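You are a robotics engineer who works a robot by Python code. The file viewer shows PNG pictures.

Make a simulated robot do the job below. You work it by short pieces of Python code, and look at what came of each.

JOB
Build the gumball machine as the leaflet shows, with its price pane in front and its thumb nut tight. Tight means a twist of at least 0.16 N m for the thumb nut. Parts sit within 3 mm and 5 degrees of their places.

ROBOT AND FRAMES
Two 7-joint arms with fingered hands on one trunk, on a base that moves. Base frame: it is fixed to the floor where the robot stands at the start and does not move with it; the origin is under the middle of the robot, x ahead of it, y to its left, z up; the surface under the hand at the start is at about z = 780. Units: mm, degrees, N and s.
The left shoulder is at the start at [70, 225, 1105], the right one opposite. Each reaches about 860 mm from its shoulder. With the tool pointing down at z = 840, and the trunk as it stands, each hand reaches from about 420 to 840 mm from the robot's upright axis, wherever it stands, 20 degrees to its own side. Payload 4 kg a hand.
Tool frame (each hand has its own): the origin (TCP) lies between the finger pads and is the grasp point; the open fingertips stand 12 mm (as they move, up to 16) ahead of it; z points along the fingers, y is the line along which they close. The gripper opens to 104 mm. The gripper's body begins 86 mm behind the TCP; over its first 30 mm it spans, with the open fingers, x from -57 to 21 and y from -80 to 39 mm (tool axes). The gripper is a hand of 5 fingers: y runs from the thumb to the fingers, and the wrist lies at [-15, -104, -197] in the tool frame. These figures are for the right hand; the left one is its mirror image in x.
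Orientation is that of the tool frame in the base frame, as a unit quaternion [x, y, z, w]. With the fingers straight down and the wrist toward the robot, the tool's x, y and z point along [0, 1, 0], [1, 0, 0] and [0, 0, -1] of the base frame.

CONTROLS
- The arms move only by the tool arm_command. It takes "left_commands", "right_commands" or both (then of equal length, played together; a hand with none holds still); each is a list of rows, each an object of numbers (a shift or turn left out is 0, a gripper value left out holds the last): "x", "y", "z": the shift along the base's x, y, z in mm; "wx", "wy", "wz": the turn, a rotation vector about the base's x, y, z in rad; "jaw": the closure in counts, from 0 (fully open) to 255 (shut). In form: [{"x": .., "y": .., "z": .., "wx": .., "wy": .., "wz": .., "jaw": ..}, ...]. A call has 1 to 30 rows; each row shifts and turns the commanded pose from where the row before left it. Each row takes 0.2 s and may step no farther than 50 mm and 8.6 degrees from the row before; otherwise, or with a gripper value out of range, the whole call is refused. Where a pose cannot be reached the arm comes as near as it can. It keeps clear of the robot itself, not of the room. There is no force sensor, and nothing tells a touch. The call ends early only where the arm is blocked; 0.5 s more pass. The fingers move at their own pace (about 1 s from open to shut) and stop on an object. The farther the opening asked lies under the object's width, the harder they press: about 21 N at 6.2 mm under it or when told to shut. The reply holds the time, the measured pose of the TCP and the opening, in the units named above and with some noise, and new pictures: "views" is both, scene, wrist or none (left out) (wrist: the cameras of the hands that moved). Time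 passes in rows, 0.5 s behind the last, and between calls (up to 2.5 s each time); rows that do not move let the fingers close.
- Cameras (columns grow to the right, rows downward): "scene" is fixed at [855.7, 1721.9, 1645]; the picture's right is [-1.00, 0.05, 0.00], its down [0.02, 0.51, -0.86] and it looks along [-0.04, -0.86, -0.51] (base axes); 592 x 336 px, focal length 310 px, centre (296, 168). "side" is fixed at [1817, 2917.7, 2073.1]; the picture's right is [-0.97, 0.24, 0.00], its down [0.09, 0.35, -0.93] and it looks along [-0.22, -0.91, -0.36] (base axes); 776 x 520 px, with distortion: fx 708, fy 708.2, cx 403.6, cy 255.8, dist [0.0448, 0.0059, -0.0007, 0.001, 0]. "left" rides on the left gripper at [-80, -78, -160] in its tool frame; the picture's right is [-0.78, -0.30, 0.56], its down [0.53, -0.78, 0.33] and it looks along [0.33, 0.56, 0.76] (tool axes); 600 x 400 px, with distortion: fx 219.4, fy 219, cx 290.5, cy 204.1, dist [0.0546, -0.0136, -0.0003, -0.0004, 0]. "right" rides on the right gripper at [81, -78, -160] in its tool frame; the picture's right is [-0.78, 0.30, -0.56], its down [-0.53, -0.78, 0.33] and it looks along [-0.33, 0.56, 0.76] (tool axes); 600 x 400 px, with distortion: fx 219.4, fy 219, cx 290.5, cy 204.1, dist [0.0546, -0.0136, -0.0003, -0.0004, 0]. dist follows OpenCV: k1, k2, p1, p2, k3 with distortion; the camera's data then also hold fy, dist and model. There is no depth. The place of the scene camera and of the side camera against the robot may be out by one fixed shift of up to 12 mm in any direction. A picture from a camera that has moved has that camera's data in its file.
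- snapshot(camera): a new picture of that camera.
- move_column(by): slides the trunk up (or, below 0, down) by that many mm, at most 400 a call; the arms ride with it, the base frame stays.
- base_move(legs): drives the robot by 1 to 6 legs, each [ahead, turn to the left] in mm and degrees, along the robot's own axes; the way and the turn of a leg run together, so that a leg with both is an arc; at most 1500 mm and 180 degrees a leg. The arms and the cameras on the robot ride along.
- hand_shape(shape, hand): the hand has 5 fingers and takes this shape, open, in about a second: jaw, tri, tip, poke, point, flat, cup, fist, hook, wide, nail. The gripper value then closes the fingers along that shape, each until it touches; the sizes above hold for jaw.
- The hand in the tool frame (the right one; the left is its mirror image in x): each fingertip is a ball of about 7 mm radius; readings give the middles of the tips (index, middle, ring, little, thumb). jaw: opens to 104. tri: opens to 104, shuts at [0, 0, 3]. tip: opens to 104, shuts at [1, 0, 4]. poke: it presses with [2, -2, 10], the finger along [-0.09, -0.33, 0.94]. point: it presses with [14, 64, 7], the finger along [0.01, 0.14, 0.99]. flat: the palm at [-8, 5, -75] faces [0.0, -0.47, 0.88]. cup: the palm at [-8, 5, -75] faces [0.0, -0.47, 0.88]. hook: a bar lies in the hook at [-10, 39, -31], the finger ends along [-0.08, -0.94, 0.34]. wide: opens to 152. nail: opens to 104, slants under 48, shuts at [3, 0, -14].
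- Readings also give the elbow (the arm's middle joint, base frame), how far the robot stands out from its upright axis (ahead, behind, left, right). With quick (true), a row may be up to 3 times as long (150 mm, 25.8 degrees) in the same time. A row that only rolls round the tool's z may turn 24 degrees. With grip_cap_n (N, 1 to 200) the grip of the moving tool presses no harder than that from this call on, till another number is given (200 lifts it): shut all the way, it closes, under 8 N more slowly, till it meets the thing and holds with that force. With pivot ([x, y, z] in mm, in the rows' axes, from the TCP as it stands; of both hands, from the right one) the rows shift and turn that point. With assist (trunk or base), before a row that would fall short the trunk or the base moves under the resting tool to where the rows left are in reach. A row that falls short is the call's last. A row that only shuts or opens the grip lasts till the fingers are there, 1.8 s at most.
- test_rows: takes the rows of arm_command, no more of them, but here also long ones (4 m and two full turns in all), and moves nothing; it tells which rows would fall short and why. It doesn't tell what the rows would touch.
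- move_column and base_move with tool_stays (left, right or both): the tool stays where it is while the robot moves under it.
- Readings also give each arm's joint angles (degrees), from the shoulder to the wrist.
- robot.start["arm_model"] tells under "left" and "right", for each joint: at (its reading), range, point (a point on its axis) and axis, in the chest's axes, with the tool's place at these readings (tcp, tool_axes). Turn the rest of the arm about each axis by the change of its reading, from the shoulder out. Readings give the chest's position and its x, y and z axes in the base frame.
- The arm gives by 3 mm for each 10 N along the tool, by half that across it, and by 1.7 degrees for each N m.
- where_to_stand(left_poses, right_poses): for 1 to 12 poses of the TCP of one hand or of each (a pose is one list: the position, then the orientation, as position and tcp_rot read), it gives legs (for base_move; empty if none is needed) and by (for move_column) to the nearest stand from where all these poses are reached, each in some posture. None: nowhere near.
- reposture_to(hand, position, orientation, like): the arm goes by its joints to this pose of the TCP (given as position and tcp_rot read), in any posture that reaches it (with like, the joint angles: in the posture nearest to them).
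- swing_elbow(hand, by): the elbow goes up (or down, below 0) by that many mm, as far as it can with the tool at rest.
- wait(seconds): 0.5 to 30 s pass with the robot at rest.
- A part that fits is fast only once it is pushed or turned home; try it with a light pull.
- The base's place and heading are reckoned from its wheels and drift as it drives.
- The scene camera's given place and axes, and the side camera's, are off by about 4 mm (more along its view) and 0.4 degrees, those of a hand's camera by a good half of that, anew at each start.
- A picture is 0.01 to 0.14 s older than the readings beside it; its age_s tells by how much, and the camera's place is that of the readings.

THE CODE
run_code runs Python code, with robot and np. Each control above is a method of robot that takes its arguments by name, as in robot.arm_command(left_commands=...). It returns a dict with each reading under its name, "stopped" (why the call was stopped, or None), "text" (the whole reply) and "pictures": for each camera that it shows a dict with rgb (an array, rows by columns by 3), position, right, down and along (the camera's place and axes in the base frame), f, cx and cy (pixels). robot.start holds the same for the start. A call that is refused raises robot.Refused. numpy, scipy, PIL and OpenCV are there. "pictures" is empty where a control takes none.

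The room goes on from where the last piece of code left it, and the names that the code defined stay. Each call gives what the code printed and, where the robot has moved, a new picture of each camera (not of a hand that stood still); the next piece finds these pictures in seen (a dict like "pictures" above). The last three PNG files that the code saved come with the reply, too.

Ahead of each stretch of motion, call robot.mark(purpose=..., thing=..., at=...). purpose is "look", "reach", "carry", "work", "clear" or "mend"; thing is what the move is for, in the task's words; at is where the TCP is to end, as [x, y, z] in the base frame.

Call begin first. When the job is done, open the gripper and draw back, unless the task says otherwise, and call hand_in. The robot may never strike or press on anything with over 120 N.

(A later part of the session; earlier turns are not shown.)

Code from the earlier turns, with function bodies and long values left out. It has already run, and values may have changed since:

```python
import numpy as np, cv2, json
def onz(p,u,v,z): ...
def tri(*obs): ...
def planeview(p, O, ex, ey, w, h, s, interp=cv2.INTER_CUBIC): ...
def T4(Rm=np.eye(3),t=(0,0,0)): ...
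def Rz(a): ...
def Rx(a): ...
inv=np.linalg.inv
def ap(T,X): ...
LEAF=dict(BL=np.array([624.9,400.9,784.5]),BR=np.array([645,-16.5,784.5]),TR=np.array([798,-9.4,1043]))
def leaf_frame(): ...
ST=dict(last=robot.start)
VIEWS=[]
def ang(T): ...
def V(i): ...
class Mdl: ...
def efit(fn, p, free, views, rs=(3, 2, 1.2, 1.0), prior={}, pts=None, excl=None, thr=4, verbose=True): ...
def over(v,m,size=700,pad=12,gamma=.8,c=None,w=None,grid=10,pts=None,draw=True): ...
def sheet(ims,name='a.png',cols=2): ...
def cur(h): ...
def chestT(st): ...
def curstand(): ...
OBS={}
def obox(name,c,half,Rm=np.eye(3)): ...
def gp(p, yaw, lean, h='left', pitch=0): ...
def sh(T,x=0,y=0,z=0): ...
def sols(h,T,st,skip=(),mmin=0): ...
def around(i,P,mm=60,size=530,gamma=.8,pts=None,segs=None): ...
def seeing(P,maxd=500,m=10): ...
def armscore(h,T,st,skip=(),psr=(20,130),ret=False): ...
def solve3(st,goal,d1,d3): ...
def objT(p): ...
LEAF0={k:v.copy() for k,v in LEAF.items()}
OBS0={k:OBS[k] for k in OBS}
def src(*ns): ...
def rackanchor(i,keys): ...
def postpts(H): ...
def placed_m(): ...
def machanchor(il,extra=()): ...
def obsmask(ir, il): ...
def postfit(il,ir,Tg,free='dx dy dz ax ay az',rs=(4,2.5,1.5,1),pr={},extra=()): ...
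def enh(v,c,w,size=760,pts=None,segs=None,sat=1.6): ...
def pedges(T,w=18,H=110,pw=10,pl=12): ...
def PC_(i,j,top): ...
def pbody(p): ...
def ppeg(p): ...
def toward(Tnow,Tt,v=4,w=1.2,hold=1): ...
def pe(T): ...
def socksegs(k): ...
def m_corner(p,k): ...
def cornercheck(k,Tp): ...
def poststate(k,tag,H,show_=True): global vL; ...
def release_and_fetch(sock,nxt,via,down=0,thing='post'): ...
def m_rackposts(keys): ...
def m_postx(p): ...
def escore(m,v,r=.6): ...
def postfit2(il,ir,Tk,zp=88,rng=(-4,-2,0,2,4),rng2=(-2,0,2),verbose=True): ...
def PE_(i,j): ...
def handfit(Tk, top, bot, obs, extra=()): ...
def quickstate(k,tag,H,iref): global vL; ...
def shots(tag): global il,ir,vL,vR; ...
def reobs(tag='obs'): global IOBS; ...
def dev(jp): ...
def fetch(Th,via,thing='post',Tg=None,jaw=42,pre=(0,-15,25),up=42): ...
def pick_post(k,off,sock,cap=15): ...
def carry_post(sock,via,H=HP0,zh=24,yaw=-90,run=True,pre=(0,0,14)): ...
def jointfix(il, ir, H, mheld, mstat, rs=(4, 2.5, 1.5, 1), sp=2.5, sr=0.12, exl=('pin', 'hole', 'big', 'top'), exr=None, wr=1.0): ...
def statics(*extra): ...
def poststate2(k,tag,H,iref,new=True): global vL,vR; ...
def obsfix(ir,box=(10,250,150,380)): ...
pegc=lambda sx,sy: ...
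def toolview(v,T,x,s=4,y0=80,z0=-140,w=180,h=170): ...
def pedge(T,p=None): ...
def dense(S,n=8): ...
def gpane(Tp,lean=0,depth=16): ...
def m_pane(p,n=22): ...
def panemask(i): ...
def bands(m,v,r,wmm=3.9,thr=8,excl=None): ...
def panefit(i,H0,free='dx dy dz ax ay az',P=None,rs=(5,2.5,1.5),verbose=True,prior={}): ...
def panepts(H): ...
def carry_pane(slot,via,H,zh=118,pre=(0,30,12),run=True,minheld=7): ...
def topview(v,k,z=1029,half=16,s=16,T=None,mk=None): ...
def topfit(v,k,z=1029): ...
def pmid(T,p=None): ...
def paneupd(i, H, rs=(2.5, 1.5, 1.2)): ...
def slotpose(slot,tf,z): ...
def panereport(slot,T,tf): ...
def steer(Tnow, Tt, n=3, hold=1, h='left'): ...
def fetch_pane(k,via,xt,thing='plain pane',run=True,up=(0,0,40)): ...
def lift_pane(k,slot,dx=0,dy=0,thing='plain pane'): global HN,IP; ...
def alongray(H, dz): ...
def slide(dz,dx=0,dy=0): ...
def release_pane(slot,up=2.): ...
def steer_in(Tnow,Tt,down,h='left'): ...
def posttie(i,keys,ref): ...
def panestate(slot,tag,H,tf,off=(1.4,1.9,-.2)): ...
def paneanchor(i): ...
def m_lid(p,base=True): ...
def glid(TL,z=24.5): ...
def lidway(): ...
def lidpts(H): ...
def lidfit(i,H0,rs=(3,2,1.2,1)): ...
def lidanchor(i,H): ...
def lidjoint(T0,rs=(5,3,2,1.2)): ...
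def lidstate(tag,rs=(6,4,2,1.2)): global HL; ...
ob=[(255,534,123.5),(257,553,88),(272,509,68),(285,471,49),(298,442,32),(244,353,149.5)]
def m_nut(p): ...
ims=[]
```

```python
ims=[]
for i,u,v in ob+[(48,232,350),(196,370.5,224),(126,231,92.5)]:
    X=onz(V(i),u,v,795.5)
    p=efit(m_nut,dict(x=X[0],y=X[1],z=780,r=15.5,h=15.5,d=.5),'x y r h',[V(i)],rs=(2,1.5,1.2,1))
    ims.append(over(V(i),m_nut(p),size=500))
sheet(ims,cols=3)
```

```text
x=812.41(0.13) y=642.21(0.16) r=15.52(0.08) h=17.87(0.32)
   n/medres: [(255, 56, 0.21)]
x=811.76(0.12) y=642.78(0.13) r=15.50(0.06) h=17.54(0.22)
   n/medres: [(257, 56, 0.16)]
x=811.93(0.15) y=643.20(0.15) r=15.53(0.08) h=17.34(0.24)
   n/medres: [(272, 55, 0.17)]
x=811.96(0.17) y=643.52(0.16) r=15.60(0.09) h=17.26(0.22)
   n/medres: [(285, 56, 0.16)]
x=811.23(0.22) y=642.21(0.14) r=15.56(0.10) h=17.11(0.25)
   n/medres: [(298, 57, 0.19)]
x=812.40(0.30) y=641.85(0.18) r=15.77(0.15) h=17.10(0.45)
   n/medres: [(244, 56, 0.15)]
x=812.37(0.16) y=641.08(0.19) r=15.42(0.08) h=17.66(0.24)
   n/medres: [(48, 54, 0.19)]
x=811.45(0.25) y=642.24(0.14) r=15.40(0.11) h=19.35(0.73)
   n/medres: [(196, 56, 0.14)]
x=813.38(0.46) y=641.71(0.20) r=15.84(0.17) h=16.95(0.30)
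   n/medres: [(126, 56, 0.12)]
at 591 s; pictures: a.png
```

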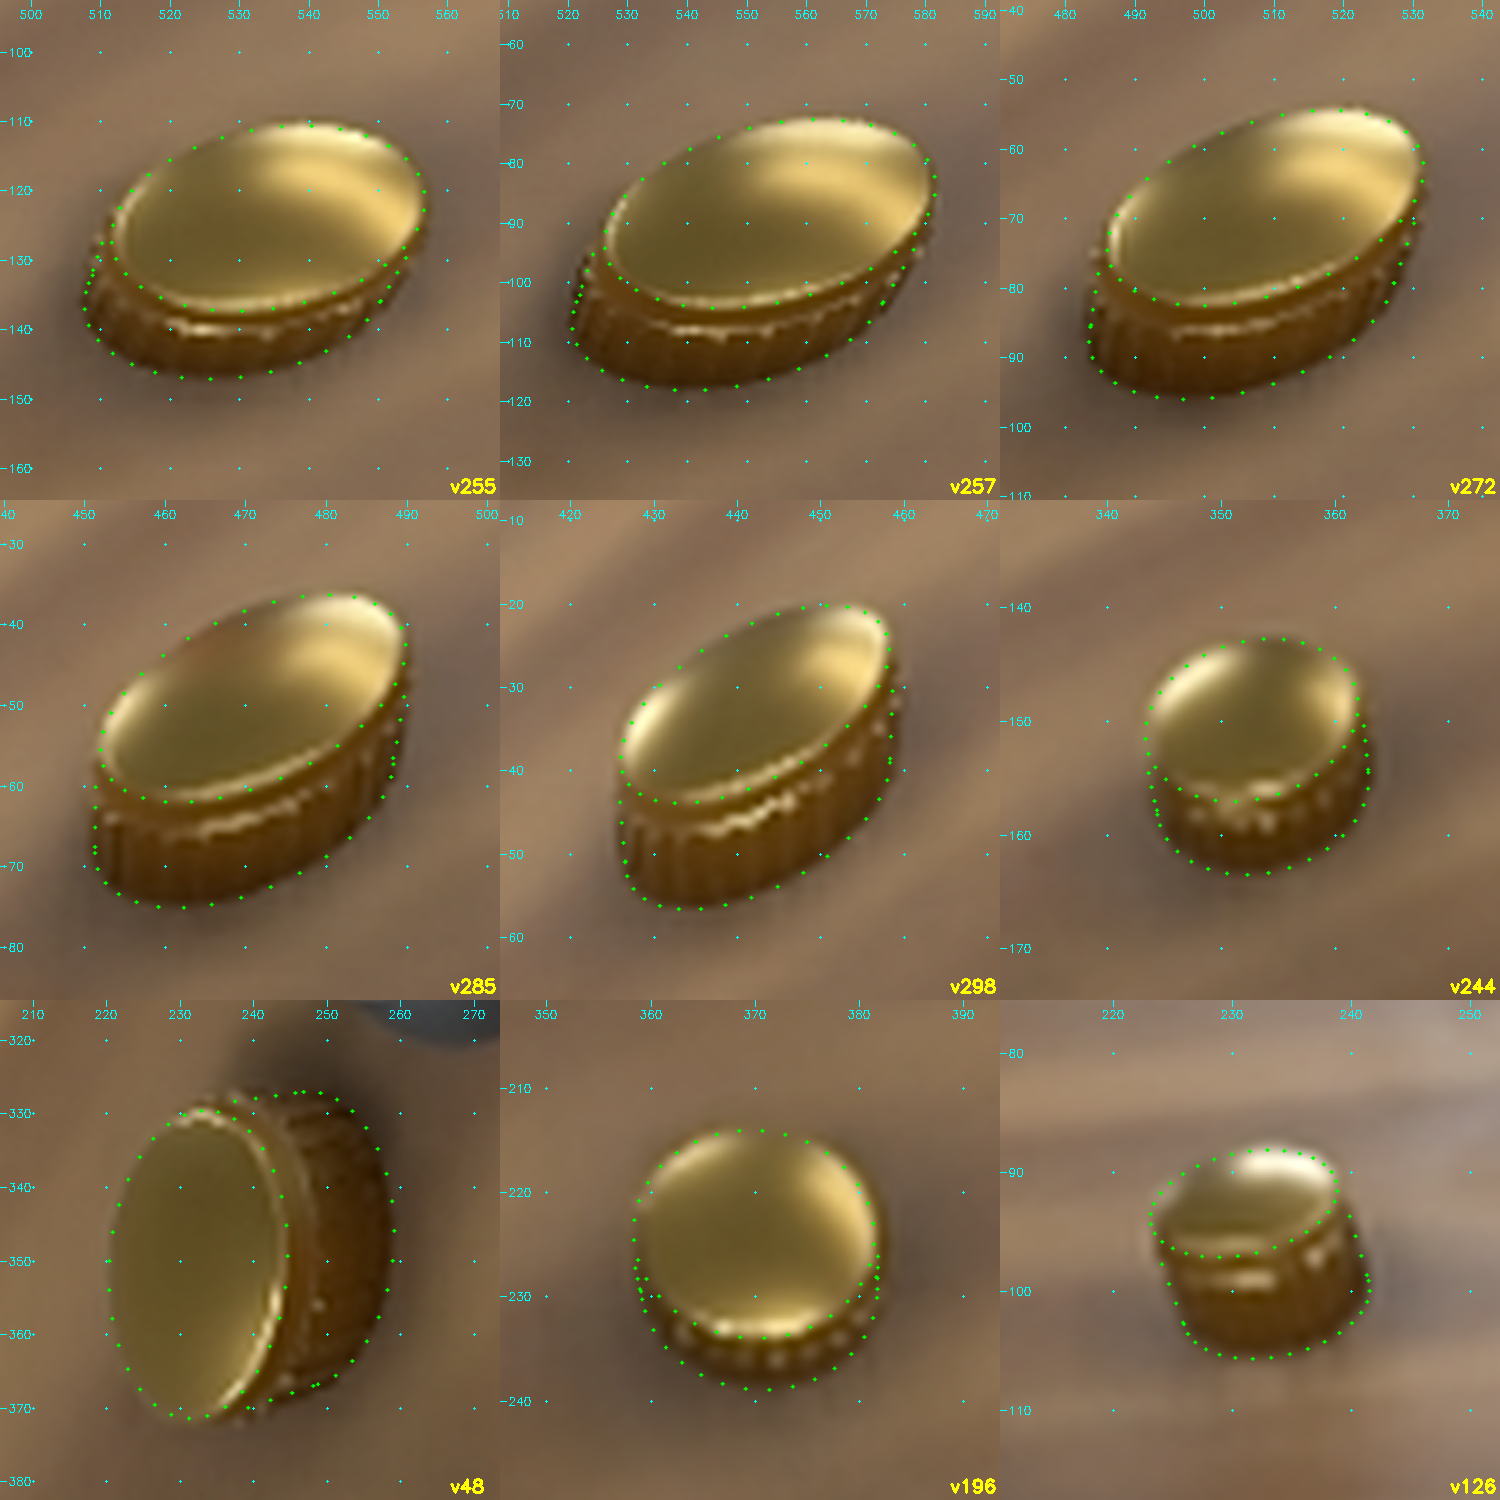

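```python
NU=dict(x=812.0,y=642.3,z=780,r=15.5,h=17.4,d=.5)
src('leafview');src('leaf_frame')
O_,ex_,uu,W_,H_=leaf_frame();print(O_,ex_,uu,W_,H_)
```

```text
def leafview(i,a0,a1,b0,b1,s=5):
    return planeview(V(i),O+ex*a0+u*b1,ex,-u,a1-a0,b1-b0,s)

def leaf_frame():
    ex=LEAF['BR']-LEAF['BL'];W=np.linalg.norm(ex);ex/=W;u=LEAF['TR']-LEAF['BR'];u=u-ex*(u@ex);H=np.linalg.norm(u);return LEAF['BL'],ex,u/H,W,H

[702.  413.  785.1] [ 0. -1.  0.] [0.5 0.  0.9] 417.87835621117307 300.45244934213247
at 591 s; pictures: none, as the robot has not moved
```

```python
# views before the leaflet moved use LEAF0
def lv(i,a0,a1,b0,b1,s,old):
    L=LEAF0 if old else LEAF
    e=L['BR']-L['BL'];e/=np.linalg.norm(e);uu=L['TR']-L['BR'];uu=uu-e*(uu@e);uu/=np.linalg.norm(uu)
    return planeview(V(i),L['BL']+e*a0+uu*b1,e,-uu,a1-a0,b1-b0,s)
for old,L in((True,LEAF0),(False,LEAF)):
    e=L['BR']-L['BL'];e/=np.linalg.norm(e);uu=L['TR']-L['BR'];uu=uu-e*(uu@e);uu/=np.linalg.norm(uu)
    print(old,[(i,d,VIEWS[i]['tag']) for i,d in seeing(L['BL']+e*210+uu*50,330)])
print([(i,VIEWS[i]['tag']) for i in range(0,14)])
```

```text
True [(10, 308, 'box hover'), (18, 327, 'pass'), (27, 292, 'box low'), (29, 289, 'box down'), (101, 309, 'deck edge L'), (171, 297, 'key lifted')]
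False [(171, 301, 'key lifted')]
[(0, 'start'), (1, 'start'), (2, 'mid'), (3, 'mid'), (4, 'leaf'), (5, 'over box'), (6, 'box pregrasp'), (7, ''), (8, 'over box'), (9, 'box gripped'), (10, 'box hover'), (11, 'S1'), (12, 'S1'), (13, 'to chute 1')]
at 591 s; pictures: none, as the robot has not moved
```

```python
sheet([lv(4,0,418,0,300,1.8,True),lv(10,0,418,0,300,1.8,True),lv(27,0,418,0,300,1.8,True),lv(171,0,418,0,300,1.8,False)],cols=2)
```

```text
at 591 s; pictures: a.png
```

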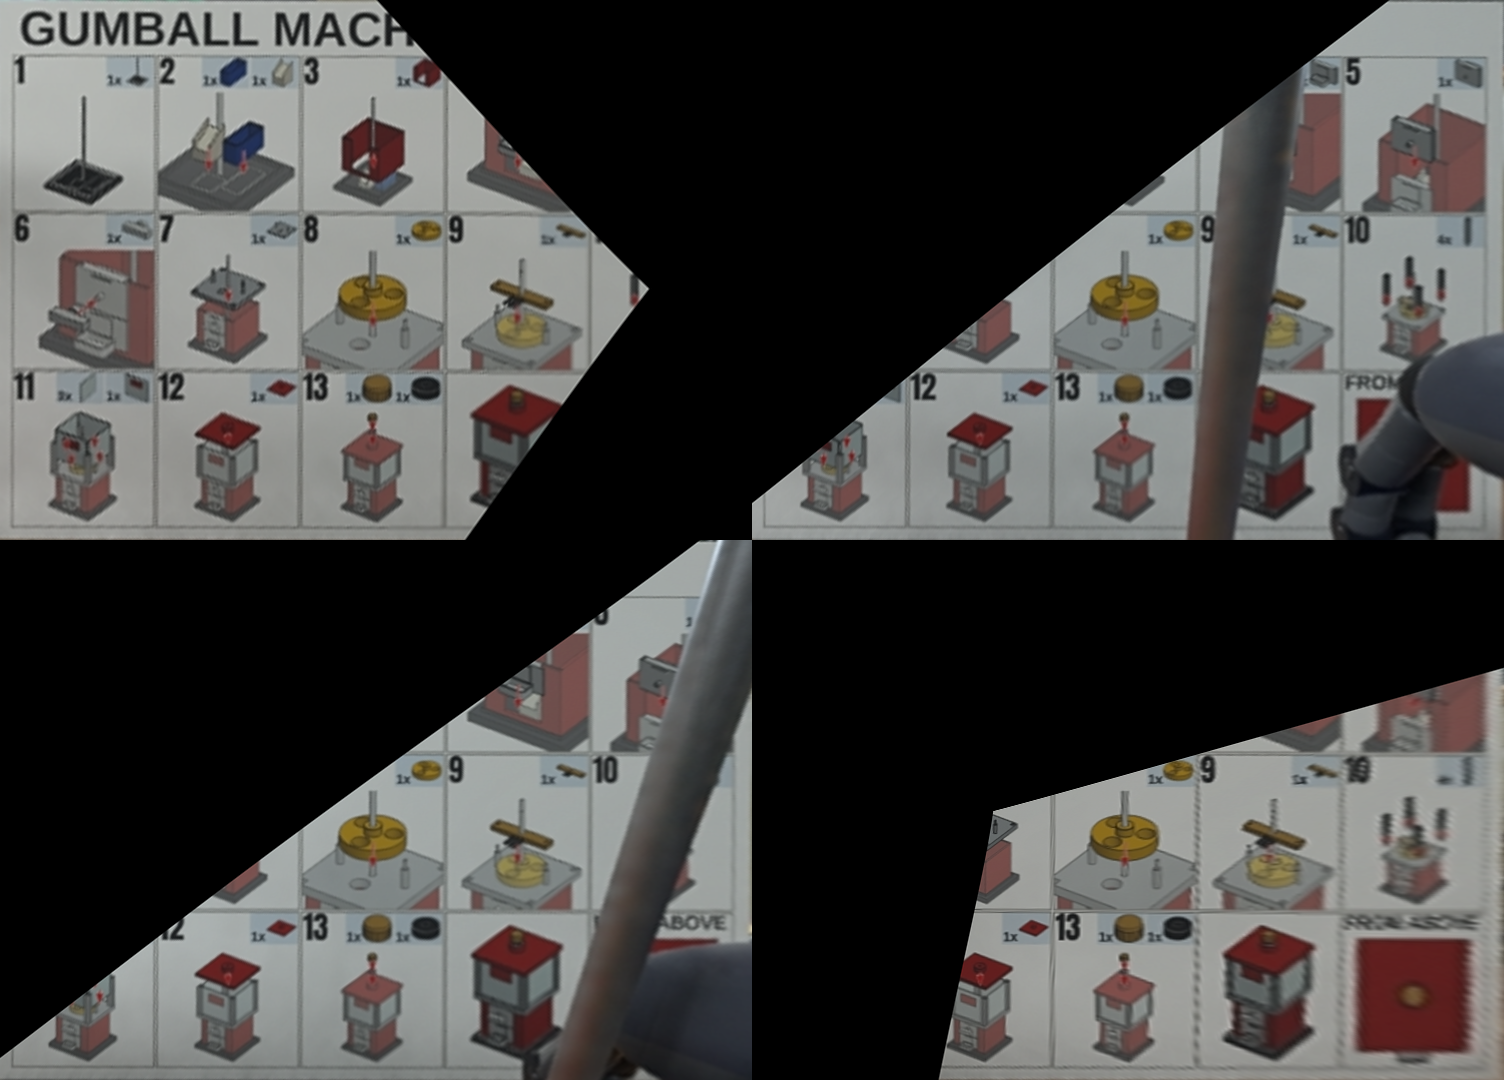

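```python
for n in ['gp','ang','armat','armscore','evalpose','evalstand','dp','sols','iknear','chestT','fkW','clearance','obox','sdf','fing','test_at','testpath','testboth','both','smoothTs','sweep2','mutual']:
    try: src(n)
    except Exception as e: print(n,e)
for k,(Ti,h) in OBS.items():
    T=inv(Ti);c=ap(T,np.array([[a,b,d] for a in(-1,1) for b in(-1,1) for d in(-1,1)])*h);print(k,c.min(0).round(),c.max(0).round(),h.round(1))
```

```text
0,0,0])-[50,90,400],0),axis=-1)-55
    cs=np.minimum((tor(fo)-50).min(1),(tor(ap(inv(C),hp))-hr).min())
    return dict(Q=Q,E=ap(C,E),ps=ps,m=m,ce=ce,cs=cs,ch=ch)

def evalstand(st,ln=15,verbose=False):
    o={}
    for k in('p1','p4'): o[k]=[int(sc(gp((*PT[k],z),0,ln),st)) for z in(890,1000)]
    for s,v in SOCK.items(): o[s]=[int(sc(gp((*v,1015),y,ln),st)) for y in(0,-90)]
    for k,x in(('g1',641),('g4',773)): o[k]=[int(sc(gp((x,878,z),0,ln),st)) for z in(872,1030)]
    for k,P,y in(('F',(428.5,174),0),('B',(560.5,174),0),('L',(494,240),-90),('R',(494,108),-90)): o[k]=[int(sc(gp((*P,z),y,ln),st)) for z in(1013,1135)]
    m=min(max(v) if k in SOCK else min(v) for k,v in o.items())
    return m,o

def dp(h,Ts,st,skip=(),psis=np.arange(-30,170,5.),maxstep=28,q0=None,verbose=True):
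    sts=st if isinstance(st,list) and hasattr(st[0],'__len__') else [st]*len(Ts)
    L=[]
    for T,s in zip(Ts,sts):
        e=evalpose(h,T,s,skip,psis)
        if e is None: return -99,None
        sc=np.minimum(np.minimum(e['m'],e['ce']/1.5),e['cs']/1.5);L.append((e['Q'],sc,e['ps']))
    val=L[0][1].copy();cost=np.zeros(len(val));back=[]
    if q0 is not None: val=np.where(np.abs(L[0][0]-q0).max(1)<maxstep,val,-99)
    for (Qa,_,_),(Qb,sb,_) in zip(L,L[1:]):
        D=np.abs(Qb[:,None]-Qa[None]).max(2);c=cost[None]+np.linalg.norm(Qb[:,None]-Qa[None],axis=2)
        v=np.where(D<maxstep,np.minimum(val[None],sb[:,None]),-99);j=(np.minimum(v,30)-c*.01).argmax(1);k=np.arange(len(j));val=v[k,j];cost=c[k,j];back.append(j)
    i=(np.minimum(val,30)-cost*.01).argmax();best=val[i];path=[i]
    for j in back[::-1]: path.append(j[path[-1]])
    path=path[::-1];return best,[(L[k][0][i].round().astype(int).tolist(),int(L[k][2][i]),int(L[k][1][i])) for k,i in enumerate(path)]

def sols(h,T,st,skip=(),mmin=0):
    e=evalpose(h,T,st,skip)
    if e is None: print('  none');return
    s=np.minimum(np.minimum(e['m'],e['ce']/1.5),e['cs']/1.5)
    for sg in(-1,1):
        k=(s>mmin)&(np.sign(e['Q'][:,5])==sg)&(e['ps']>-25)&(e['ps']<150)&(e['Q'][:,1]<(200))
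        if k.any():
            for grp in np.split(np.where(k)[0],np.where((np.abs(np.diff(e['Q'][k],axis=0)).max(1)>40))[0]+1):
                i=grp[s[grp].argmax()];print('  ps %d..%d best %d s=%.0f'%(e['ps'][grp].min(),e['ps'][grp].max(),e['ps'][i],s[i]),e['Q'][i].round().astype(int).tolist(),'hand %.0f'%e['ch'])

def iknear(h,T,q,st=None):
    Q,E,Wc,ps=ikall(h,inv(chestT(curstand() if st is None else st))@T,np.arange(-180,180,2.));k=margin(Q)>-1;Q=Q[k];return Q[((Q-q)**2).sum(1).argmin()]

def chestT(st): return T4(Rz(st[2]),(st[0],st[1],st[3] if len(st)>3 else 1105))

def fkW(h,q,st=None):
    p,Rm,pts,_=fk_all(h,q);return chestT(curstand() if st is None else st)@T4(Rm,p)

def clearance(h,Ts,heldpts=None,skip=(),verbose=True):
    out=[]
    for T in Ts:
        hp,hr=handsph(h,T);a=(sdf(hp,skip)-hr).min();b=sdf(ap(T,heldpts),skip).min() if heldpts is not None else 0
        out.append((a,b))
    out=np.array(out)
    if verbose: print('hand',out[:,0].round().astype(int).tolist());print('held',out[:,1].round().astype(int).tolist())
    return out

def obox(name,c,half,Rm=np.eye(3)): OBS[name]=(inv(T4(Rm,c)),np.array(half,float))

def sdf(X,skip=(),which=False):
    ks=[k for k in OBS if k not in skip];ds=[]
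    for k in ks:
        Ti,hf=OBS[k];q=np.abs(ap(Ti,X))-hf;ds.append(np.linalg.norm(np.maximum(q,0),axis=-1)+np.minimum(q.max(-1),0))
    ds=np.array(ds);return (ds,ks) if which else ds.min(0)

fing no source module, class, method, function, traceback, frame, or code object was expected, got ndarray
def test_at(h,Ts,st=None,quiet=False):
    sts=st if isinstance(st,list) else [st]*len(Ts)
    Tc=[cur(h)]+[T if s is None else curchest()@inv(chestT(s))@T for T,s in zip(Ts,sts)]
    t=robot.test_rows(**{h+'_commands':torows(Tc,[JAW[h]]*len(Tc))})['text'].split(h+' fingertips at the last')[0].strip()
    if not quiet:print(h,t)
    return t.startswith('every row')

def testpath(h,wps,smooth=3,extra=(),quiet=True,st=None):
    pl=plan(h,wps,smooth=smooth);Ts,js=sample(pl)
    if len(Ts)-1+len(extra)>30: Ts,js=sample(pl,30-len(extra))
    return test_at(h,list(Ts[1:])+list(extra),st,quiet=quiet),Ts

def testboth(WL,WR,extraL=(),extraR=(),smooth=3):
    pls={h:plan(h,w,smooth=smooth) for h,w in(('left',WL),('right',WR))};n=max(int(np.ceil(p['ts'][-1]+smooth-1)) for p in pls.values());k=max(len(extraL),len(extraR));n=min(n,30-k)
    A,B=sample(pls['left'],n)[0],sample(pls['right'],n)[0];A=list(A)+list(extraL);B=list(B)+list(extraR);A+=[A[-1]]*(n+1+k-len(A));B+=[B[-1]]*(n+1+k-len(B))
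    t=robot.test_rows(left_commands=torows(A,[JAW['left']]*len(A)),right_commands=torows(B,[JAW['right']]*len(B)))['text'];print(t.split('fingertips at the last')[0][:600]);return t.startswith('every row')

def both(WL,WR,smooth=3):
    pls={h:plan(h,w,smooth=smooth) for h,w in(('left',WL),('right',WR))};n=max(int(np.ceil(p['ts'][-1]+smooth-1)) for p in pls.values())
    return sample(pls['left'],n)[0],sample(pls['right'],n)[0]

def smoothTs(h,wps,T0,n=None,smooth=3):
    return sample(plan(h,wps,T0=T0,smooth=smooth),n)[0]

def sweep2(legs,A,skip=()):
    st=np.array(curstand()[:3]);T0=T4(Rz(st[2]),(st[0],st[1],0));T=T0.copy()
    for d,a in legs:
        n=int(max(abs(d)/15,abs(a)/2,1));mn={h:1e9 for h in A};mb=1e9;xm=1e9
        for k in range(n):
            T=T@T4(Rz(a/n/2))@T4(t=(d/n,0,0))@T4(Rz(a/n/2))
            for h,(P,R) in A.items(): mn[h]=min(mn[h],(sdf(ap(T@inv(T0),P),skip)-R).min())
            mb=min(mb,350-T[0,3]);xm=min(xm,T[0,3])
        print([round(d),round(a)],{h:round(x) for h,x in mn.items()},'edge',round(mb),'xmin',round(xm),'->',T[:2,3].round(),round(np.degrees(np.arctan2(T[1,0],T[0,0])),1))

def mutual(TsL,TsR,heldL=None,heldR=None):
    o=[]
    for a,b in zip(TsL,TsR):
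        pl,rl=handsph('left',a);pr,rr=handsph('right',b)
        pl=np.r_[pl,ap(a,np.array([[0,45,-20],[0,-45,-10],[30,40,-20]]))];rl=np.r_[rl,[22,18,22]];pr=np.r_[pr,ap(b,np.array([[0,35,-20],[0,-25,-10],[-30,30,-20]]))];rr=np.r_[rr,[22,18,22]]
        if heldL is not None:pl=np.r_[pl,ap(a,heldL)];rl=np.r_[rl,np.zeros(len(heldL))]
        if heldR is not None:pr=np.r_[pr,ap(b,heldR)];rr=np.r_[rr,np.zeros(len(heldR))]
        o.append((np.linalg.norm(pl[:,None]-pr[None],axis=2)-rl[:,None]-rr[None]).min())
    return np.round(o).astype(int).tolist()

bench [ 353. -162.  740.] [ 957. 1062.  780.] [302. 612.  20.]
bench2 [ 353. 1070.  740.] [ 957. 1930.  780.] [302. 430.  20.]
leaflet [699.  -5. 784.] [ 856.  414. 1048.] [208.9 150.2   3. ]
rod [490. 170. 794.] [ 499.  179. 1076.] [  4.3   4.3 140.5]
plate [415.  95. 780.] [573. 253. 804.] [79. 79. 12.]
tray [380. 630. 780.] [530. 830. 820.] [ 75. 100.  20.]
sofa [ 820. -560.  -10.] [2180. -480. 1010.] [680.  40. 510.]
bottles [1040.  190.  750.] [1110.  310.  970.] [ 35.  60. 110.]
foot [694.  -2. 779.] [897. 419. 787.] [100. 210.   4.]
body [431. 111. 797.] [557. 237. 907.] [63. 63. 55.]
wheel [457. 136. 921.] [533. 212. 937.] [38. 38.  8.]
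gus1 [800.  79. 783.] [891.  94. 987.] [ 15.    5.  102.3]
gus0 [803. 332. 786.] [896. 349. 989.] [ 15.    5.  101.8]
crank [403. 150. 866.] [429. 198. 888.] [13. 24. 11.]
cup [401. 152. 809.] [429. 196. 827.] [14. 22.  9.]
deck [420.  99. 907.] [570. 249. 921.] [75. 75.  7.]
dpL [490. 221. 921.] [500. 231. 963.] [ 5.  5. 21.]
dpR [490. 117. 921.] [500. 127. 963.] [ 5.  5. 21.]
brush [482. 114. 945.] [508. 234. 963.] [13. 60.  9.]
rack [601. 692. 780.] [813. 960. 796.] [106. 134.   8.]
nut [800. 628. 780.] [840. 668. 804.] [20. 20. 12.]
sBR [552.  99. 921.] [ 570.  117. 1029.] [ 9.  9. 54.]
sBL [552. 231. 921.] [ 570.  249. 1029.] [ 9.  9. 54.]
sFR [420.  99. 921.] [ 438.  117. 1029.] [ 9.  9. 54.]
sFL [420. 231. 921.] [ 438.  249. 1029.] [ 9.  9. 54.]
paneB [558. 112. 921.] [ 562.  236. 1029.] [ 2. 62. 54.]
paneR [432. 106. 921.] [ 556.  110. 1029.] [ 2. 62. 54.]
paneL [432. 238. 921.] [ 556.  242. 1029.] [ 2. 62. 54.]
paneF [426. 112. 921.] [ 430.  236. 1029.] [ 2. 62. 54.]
at 591 s; pictures: none, as the robot has not moved
```

```python
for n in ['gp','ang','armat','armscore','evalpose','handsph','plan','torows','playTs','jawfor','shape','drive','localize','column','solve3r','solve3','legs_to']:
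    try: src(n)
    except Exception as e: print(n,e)
print(curstand(),cur('right'),ST['last']['right_joints'] if 'right_joints' in ST['last'] else ST['last'].keys())
```

```text
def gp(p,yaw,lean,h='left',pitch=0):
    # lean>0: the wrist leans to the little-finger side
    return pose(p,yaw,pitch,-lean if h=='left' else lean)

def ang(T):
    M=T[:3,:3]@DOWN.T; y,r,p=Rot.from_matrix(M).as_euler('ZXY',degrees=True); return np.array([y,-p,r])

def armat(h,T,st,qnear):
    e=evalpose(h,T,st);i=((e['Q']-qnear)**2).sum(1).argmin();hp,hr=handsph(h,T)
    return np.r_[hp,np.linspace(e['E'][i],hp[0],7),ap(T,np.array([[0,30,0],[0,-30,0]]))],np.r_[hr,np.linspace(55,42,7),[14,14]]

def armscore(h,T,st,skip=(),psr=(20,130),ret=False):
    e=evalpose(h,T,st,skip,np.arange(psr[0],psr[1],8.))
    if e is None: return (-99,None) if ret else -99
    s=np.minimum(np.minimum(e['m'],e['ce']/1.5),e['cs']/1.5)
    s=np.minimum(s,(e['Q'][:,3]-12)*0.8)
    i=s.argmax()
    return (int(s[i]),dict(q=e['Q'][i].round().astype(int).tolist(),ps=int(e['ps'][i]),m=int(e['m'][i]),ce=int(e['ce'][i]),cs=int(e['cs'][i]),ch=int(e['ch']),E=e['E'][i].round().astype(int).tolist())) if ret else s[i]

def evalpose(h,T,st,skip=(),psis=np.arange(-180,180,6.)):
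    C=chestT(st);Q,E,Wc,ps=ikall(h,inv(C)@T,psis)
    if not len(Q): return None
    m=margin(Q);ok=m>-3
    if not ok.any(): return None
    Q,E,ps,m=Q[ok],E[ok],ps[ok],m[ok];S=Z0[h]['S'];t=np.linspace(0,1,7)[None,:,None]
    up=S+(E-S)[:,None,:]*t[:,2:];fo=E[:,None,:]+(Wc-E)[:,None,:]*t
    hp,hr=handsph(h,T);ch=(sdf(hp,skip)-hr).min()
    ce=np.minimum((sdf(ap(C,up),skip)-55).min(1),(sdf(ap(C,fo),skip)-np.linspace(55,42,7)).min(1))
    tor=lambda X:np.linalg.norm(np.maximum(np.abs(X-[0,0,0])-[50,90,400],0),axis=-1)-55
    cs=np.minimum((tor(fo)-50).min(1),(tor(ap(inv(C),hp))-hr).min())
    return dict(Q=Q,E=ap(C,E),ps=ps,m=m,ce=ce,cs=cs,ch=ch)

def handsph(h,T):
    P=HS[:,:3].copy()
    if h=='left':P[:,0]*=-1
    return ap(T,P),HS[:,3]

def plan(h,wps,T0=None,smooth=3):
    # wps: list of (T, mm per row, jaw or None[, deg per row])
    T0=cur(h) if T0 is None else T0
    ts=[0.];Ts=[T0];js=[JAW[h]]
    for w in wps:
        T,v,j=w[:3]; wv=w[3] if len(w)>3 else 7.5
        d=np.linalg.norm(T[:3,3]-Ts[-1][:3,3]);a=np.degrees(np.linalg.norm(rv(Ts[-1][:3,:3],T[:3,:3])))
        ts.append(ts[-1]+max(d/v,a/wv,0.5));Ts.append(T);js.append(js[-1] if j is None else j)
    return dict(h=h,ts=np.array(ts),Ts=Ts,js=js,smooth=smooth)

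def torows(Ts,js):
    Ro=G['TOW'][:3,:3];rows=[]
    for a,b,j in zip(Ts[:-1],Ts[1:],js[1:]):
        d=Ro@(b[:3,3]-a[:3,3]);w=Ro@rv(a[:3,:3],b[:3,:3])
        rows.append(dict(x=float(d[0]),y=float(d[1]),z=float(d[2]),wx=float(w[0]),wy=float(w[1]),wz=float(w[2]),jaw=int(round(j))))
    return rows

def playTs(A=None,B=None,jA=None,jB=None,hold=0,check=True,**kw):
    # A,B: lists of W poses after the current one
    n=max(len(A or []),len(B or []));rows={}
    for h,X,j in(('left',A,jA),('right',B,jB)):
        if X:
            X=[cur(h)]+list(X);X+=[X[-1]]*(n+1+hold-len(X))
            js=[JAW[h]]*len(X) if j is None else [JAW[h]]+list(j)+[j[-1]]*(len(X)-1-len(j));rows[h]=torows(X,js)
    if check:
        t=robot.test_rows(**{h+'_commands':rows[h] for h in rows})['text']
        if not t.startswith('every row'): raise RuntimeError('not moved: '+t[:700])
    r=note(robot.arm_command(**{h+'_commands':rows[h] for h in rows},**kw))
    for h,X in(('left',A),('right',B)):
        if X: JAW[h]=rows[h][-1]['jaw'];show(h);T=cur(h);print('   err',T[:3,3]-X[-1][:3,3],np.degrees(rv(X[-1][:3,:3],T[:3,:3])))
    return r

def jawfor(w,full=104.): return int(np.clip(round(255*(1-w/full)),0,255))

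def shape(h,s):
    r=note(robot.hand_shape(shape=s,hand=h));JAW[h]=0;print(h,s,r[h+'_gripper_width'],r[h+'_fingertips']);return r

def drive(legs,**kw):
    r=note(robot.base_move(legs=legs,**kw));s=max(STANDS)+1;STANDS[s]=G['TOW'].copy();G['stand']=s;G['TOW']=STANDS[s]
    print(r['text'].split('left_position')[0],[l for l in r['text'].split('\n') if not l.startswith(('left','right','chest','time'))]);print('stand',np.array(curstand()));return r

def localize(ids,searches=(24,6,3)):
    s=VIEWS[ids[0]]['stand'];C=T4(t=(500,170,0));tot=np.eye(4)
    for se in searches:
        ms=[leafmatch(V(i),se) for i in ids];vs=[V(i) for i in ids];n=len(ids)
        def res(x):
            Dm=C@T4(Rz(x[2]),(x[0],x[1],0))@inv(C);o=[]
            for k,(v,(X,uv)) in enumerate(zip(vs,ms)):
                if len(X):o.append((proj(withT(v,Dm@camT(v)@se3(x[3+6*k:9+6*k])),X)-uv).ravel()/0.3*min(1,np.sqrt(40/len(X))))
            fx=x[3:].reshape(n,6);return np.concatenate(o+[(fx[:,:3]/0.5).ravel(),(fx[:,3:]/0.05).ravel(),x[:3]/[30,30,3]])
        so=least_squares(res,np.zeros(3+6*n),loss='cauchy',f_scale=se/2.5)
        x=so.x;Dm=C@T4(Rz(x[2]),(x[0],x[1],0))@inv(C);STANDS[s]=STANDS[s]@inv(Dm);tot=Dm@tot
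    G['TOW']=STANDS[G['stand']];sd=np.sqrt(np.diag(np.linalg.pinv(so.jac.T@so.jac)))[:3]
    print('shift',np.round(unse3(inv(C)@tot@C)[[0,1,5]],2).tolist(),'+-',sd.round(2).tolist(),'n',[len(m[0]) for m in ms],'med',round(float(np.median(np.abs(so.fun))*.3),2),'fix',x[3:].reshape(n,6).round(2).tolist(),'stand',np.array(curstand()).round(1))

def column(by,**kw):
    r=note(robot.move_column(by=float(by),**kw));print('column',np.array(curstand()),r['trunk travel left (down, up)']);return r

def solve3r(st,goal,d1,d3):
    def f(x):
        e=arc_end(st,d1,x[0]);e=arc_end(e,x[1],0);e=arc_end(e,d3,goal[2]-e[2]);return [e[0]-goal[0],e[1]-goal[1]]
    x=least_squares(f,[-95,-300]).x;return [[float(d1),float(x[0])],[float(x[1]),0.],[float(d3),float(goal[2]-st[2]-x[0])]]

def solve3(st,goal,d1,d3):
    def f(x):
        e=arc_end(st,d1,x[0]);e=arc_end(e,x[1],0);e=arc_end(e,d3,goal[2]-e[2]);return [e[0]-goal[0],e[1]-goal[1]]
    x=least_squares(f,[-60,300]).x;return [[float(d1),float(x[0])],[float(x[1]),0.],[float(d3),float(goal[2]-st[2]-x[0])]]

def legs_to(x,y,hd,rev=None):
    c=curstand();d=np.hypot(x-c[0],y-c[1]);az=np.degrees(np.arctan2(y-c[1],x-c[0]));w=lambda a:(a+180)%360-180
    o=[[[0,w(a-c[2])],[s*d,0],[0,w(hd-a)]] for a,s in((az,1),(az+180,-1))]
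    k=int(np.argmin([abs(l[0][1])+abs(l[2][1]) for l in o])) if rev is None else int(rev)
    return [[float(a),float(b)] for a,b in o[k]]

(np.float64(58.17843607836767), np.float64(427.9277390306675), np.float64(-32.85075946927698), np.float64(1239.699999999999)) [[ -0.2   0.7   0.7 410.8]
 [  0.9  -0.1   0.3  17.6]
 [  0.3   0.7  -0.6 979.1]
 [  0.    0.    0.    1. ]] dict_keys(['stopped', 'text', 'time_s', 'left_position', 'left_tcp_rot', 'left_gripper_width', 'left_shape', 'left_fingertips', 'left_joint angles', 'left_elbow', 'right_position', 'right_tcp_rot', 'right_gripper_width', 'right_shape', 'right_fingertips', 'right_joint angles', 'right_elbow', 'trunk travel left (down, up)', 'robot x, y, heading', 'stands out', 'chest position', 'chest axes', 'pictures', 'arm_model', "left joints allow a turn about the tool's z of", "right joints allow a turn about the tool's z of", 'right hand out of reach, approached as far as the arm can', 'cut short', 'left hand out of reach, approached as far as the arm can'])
at 591 s; pictures: none, as the robot has not moved
```

```python
obox('lid',(494.6,174.7,1029.2),(80,80,6),Rz(.9));obox('boss',(494.6,174.7,1043.8),(17,17,8.7));obox('nut',(812,642.3,788.7),(14,14,8.7))
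import time;t0=time.time()
RODP=np.array([495.0,175.0])
ys=np.arange(-180,121,15)
print('yaws',ys.tolist())
for st in [(95,150,0,1160),(50,150,0,1160),(0,150,0,1160),(50,150,0,1060),(95,100,10,1060),(50,50,10,1160),(0,100,0,1240),(93,25,12,1160),(58,428,-33,1240),(58,428,-33,1140)]:
    print(st,'L',[int(armscore('left',gp((*RODP,1080),y,0),st,skip=('rod','boss'),psr=(-10,160))) for y in ys])
print(time.time()-t0)
```

```text
yaws [-180, -165, -150, -135, -120, -105, -90, -75, -60, -45, -30, -15, 0, 15, 30, 45, 60, 75, 90, 105, 120]
(95, 150, 0, 1160) L [21, 27, 34, 40, 40, 34, 28, 23, 18, 15, 13, 13, 15, 18, 23, 24, 21, 17, 14, 13, 13]
(50, 150, 0, 1160) L [15, 21, 28, 35, 42, 41, 38, 32, 27, 23, 21, 20, 22, 25, 30, 23, 20, 17, 12, 11, 10]
(0, 150, 0, 1160) L [7, 14, 22, 31, 38, 46, 45, 43, 37, 33, 30, 30, 31, 34, 28, 25, 18, 15, 11, 9, 5]
(50, 150, 0, 1060) L [2, 9, 18, 27, 34, 41, 39, 41, 36, 33, 31, 30, 31, 26, 23, 20, 17, 14, 8, 2, -1]
(95, 100, 10, 1060) L [4, 10, 18, 26, 35, 42, 37, 39, 34, 30, 27, 26, 27, 29, 25, 20, 17, 14, 11, 5, 1]
(50, 50, 10, 1160) L [10, 15, 21, 28, 36, 43, 42, 38, 32, 27, 23, 21, 21, 23, 27, 30, 24, 21, 16, 14, 12]
(0, 100, 0, 1240) L [16, 21, 27, 34, 41, 47, 44, 37, 31, 27, 23, 22, 22, 25, 27, 26, 23, 21, 16, 15, 14]
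(93, 25, 12, 1160) L [14, 19, 24, 30, 37, 42, 36, 30, 25, 20, 16, 14, 14, 15, 18, 23, 26, 23, 19, 18, 15]
(58, 428, -33, 1240) L [29, 37, 44, 45, 47, 40, 35, 31, 28, 28, 29, 33, 28, 23, 18, 15, 13, 9, 9, 8, 8]
(58, 428, -33, 1140) L [20, 30, 39, 43, 44, 45, 40, 36, 33, 33, 34, 34, 28, 22, 18, 13, 10, 5, 3, 0, 0]
0.4288315773010254
at 591 s; pictures: none, as the robot has not moved
```

```python
def lframe(L):
    e=L['BR']-L['BL'];W=np.linalg.norm(e);e=e/W;uu=L['TR']-L['BR'];uu=uu-e*(uu@e);uu/=np.linalg.norm(uu);return L['BL'],e,uu,np.cross(e,uu),W
print(lframe(LEAF),lframe(LEAF0))
def leafgrip(L,h,b,al,tilt=0,depth=20,out=0):
    O_,e,uu,n,W=lframe(L);s=1 if h=='left' else -1
    P=O_+uu*b+e*(depth if h=='left' else W-depth)
    z=s*e*np.cos(np.radians(al))-uu*np.sin(np.radians(al));y=-n;x=np.cross(y,z);Rm=np.c_[x,y,z]@Rx(tilt)
    return T4(Rm,P)@T4(t=(0,0,-3.5-out))
LS=('leaflet','foot','gus0','gus1')
for st in [(95,150,0,1160),(50,150,0,1160),(95,100,10,1160),(93,25,12,1160),(95,200,0,1160),(95,150,-10,1160)]:
    print(st)
    for h in('left','right'):
        print('  ',h,[(al,[int(armscore(h,leafgrip(L,h,180,al),st,skip=LS,psr=(-10,160))) for L in(LEAF,LEAF0)]) for al in(-20,0,20,40,60)])
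    print('   nut',[(y,int(armscore('left',gp((812,642,794),y,0),st,skip=('nut',),psr=(-10,160)))) for y in range(-90,61,30)])
    print('   wsh',[(y,int(armscore('right',gp((913.6,1.2,790),y,0,'right'),st,skip=LS,psr=(-10,160)))) for y in range(0,121,15)])
```

```text
(array([702. , 413. , 785.1]), array([ 0., -1.,  0.]), array([0.5, 0. , 0.9]), array([-0.9, -0. ,  0.5]), np.float64(417.87835621117307)) (array([623.8, 400.8, 785.1]), array([ 0., -1.,  0.]), array([0.5, 0. , 0.9]), array([-0.9, -0. ,  0.5]), np.float64(417.8783562111731))
(95, 150, 0, 1160)
   left [(-20, [34, 42]), (0, [29, 53]), (20, [22, 50]), (40, [16, 47]), (60, [9, 44])]
   right [(-20, [43, 47]), (0, [39, 52]), (20, [33, 49]), (40, [26, 45]), (60, [17, 41])]
   nut [(-90, -99), (-60, -99), (-30, -99), (0, 9), (30, 20), (60, 10)]
   wsh [(0, -99), (15, -99), (30, -99), (45, -99), (60, -99), (75, -99), (90, -99), (105, -99), (120, -99)]
(50, 150, 0, 1160)
   left [(-20, [17, 46]), (0, [1, 42]), (20, [-99, 38]), (40, [-99, 34]), (60, [-99, 30])]
   right [(-20, [29, 45]), (0, [23, 41]), (20, [12, 36]), (40, [-99, 30]), (60, [-99, 24])]
   nut [(-90, -99), (-60, -99), (-30, -99), (0, -99), (30, -99), (60, -99)]
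   wsh [(0, -99), (15, -99), (30, -99), (45, -99), (60, -99), (75, -99), (90, -99), (105, -99), (120, -99)]
(95, 100, 10, 1160)
   left [(-20, [9, 43]), (0, [-99, 38]), (20, [-99, 34]), (40, [-99, 31]), (60, [-99, 28])]
   right [(-20, [49, 52]), (0, [50, 54]), (20, [46, 57]), (40, [41, 55]), (60, [34, 51])]
   nut [(-90, -99), (-60, -99), (-30, -99), (0, -99), (30, -99), (60, -99)]
   wsh [(0, 5), (15, -99), (30, -99), (45, -99), (60, -99), (75, -99), (90, -99), (105, -99), (120, -99)]
(93, 25, 12, 1160)
   left [(-20, [-99, 28]), (0, [-99, 21]), (20, [-99, 14]), (40, [-99, 9]), (60, [-99, 8])]
   right [(-20, [53, 49]), (0, [53, 50]), (20, [49, 54]), (40, [42, 57]), (60, [34, 51])]
   nut [(-90, -99), (-60, -99), (-30, -99), (0, -99), (30, -99), (60, -99)]
   wsh [(0, -99), (15, -99), (30, -99), (45, -99), (60, -99), (75, -99), (90, -99), (105, -99), (120, -99)]
(95, 200, 0, 1160)
   left [(-20, [39, 37]), (0, [35, 56]), (20, [29, 54]), (40, [23, 50]), (60, [16, 47])]
   right [(-20, [39, 50]), (0, [35, 49]), (20, [29, 45]), (40, [22, 42]), (60, [15, 39])]
   nut [(-90, -99), (-60, -99), (-30, -99), (0, 22), (30, 28), (60, 19)]
   wsh [(0, -99), (15, -99), (30, -99), (45, -99), (60, -99), (75, -99), (90, -99), (105, -99), (120, -99)]
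(95, 150, -10, 1160)
   left [(-20, [42, 43]), (0, [38, 54]), (20, [34, 53]), (40, [31, 51]), (60, [28, 49])]
   right [(-20, [31, 41]), (0, [25, 43]), (20, [16, 38]), (40, [-99, 33]), (60, [-99, 27])]
   nut [(-90, -99), (-60, -99), (-30, -99), (0, 24), (30, 32), (60, 27)]
   wsh [(0, -99), (15, -99), (30, -99), (45, -99), (60, -99), (75, -99), (90, -99), (105, -99), (120, -99)]
at 591 s; pictures: none, as the robot has not moved
```

```python
OBSD={k:OBS[k] for k in LS}
def leafobs(orig):
    for k in LS: OBS[k]=OBS0[k] if orig else OBSD[k]
leafobs(True)
def best(h,P,ys,st,skip=(),ln=0):
    s=[(int(armscore(h,gp(P,y,ln,h),st,skip=skip+('bench',),psr=(-10,160))),y) for y in ys];return max(s)
for Y in(60,100,140,180):
  for hd in(-10,0,10,20,30):
    o=[]
    for tz in(1000,1080,1160):
        st=(97,Y,hd,tz)
        o.append((tz,'w',best('right',(913.6,1.2,774),range(0,91,15),st),'n',best('left',(812,642,794),range(0,61,15),st,('nut',))))
    print(Y,hd,o)
print(ST['last']['trunk travel left (down, up)'])
```

```text
60 -10 [(1000, 'w', (-99, 90), 'n', (26, 45)), (1080, 'w', (-99, 90), 'n', (23, 45)), (1160, 'w', (-99, 90), 'n', (12, 45))]
60 0 [(1000, 'w', (-99, 90), 'n', (10, 45)), (1080, 'w', (-99, 90), 'n', (3, 45)), (1160, 'w', (-99, 90), 'n', (-99, 60))]
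60 10 [(1000, 'w', (11, 30), 'n', (-99, 60)), (1080, 'w', (3, 15), 'n', (-99, 60)), (1160, 'w', (-99, 90), 'n', (-99, 60))]
60 20 [(1000, 'w', (25, 30), 'n', (-99, 60)), (1080, 'w', (23, 30), 'n', (-99, 60)), (1160, 'w', (17, 30), 'n', (-99, 60))]
60 30 [(1000, 'w', (36, 45), 'n', (-99, 60)), (1080, 'w', (32, 45), 'n', (-99, 60)), (1160, 'w', (24, 45), 'n', (-99, 60))]
100 -10 [(1000, 'w', (-99, 90), 'n', (33, 45)), (1080, 'w', (-99, 90), 'n', (31, 45)), (1160, 'w', (-99, 90), 'n', (24, 45))]
100 0 [(1000, 'w', (-99, 90), 'n', (23, 30)), (1080, 'w', (-99, 90), 'n', (19, 30)), (1160, 'w', (-99, 90), 'n', (7, 30))]
100 10 [(1000, 'w', (14, 30), 'n', (-99, 60)), (1080, 'w', (7, 30), 'n', (-99, 60)), (1160, 'w', (-20, 0), 'n', (-99, 60))]
100 20 [(1000, 'w', (24, 45), 'n', (-99, 60)), (1080, 'w', (22, 30), 'n', (-99, 60)), (1160, 'w', (18, 30), 'n', (-99, 60))]
100 30 [(1000, 'w', (36, 45), 'n', (-99, 60)), (1080, 'w', (32, 45), 'n', (-99, 60)), (1160, 'w', (24, 45), 'n', (-99, 60))]
140 -10 [(1000, 'w', (-99, 90), 'n', (40, 30)), (1080, 'w', (-99, 90), 'n', (37, 45)), (1160, 'w', (-99, 90), 'n', (31, 45))]
140 0 [(1000, 'w', (-99, 90), 'n', (30, 30)), (1080, 'w', (-99, 90), 'n', (27, 30)), (1160, 'w', (-99, 90), 'n', (19, 30))]
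140 10 [(1000, 'w', (15, 30), 'n', (12, 30)), (1080, 'w', (8, 30), 'n', (7, 30)), (1160, 'w', (-6, 15), 'n', (-99, 60))]
140 20 [(1000, 'w', (23, 45), 'n', (-99, 60)), (1080, 'w', (19, 45), 'n', (-99, 60)), (1160, 'w', (16, 30), 'n', (-99, 60))]
140 30 [(1000, 'w', (35, 45), 'n', (-99, 60)), (1080, 'w', (31, 45), 'n', (-99, 60)), (1160, 'w', (23, 45), 'n', (-99, 60))]
180 -10 [(1000, 'w', (-99, 90), 'n', (45, 30)), (1080, 'w', (-99, 90), 'n', (43, 30)), (1160, 'w', (-99, 90), 'n', (37, 30))]
180 0 [(1000, 'w', (-99, 90), 'n', (35, 30)), (1080, 'w', (-99, 90), 'n', (33, 30)), (1160, 'w', (-99, 90), 'n', (26, 30))]
180 10 [(1000, 'w', (14, 30), 'n', (21, 30)), (1080, 'w', (7, 30), 'n', (17, 30)), (1160, 'w', (-7, 15), 'n', (2, 30))]
180 20 [(1000, 'w', (21, 45), 'n', (-99, 60)), (1080, 'w', (17, 30), 'n', (-99, 60)), (1160, 'w', (13, 30), 'n', (-99, 60))]
180 30 [(1000, 'w', (33, 45), 'n', (-99, 60)), (1080, 'w', (29, 45), 'n', (-99, 60)), (1160, 'w', (20, 45), 'n', (-99, 60))]
[-734.0, 206.0]
at 591 s; pictures: none, as the robot has not moved
```

```python
leafobs(False)
SS=(93,180,-5,1100)
for al in(-10,0,15,30):
    print(al,[(h,[int(armscore(h,leafgrip(L,h,175,al),SS,skip=LS,psr=(-10,160))) for L in(LEAF,LEAF0)]) for h in('left','right')])
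GL=leafgrip(LEAF,'left',175,15);GR=leafgrip(LEAF,'right',175,15)
PL=sh(leafgrip(LEAF,'left',175,30,out=50),x=-110,z=80);PR=sh(leafgrip(LEAF,'right',175,30,out=50),x=-110,z=80)
Mv=chestT(curstand())@inv(chestT(SS))
TL_,TR_=Mv@PL,Mv@PR
for h,T in(('left',TL_),('right',TR_)):
    print(h,T[:3,3],ang(T),'cur',ang(cur(h)),ST['last'][h+'_joint angles']);sols(h,T,curstand())
for h,T in(('left',GL),('right',GR)): print(h,T[:3,3],ang(T));sols(h,T,SS,skip=LS)
for d1,d3 in((60,60),(40,40),(80,80),(100,60)):
    print(solve3(curstand()[:3],SS[:3],d1,d3))
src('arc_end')
```

```text
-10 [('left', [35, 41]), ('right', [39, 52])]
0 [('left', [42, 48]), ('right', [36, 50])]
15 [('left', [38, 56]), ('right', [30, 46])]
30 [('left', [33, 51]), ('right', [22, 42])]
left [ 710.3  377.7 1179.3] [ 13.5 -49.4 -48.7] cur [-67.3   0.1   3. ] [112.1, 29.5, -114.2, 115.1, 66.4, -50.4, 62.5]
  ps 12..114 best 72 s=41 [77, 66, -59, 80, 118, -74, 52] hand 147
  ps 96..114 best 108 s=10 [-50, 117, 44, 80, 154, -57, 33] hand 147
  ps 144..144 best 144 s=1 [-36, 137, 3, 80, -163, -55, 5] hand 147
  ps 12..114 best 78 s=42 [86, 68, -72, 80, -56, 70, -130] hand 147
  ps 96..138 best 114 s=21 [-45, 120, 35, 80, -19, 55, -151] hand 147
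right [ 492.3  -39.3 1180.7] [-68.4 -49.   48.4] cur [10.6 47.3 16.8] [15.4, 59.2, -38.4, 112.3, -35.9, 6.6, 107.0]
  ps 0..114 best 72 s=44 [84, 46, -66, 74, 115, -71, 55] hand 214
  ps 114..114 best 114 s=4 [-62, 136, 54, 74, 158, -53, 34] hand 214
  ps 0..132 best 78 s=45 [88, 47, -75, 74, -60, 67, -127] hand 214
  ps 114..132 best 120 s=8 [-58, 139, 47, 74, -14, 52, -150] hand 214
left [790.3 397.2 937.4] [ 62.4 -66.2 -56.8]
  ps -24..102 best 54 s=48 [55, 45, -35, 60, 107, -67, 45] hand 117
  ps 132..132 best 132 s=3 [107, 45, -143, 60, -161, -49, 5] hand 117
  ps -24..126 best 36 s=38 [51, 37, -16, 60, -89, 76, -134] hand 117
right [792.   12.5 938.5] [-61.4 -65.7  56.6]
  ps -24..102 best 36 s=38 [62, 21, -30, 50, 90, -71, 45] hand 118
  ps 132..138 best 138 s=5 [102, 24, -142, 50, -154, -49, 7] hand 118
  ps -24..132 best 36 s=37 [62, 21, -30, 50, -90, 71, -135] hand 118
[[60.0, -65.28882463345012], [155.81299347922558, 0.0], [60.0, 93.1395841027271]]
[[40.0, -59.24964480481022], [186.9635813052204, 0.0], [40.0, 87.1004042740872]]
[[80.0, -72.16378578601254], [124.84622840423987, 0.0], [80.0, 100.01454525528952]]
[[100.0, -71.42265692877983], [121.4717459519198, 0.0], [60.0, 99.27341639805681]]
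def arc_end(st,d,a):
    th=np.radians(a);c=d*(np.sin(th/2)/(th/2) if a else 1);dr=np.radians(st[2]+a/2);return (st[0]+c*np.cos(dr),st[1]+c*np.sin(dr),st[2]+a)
at 591 s; pictures: none, as the robot has not moved
```

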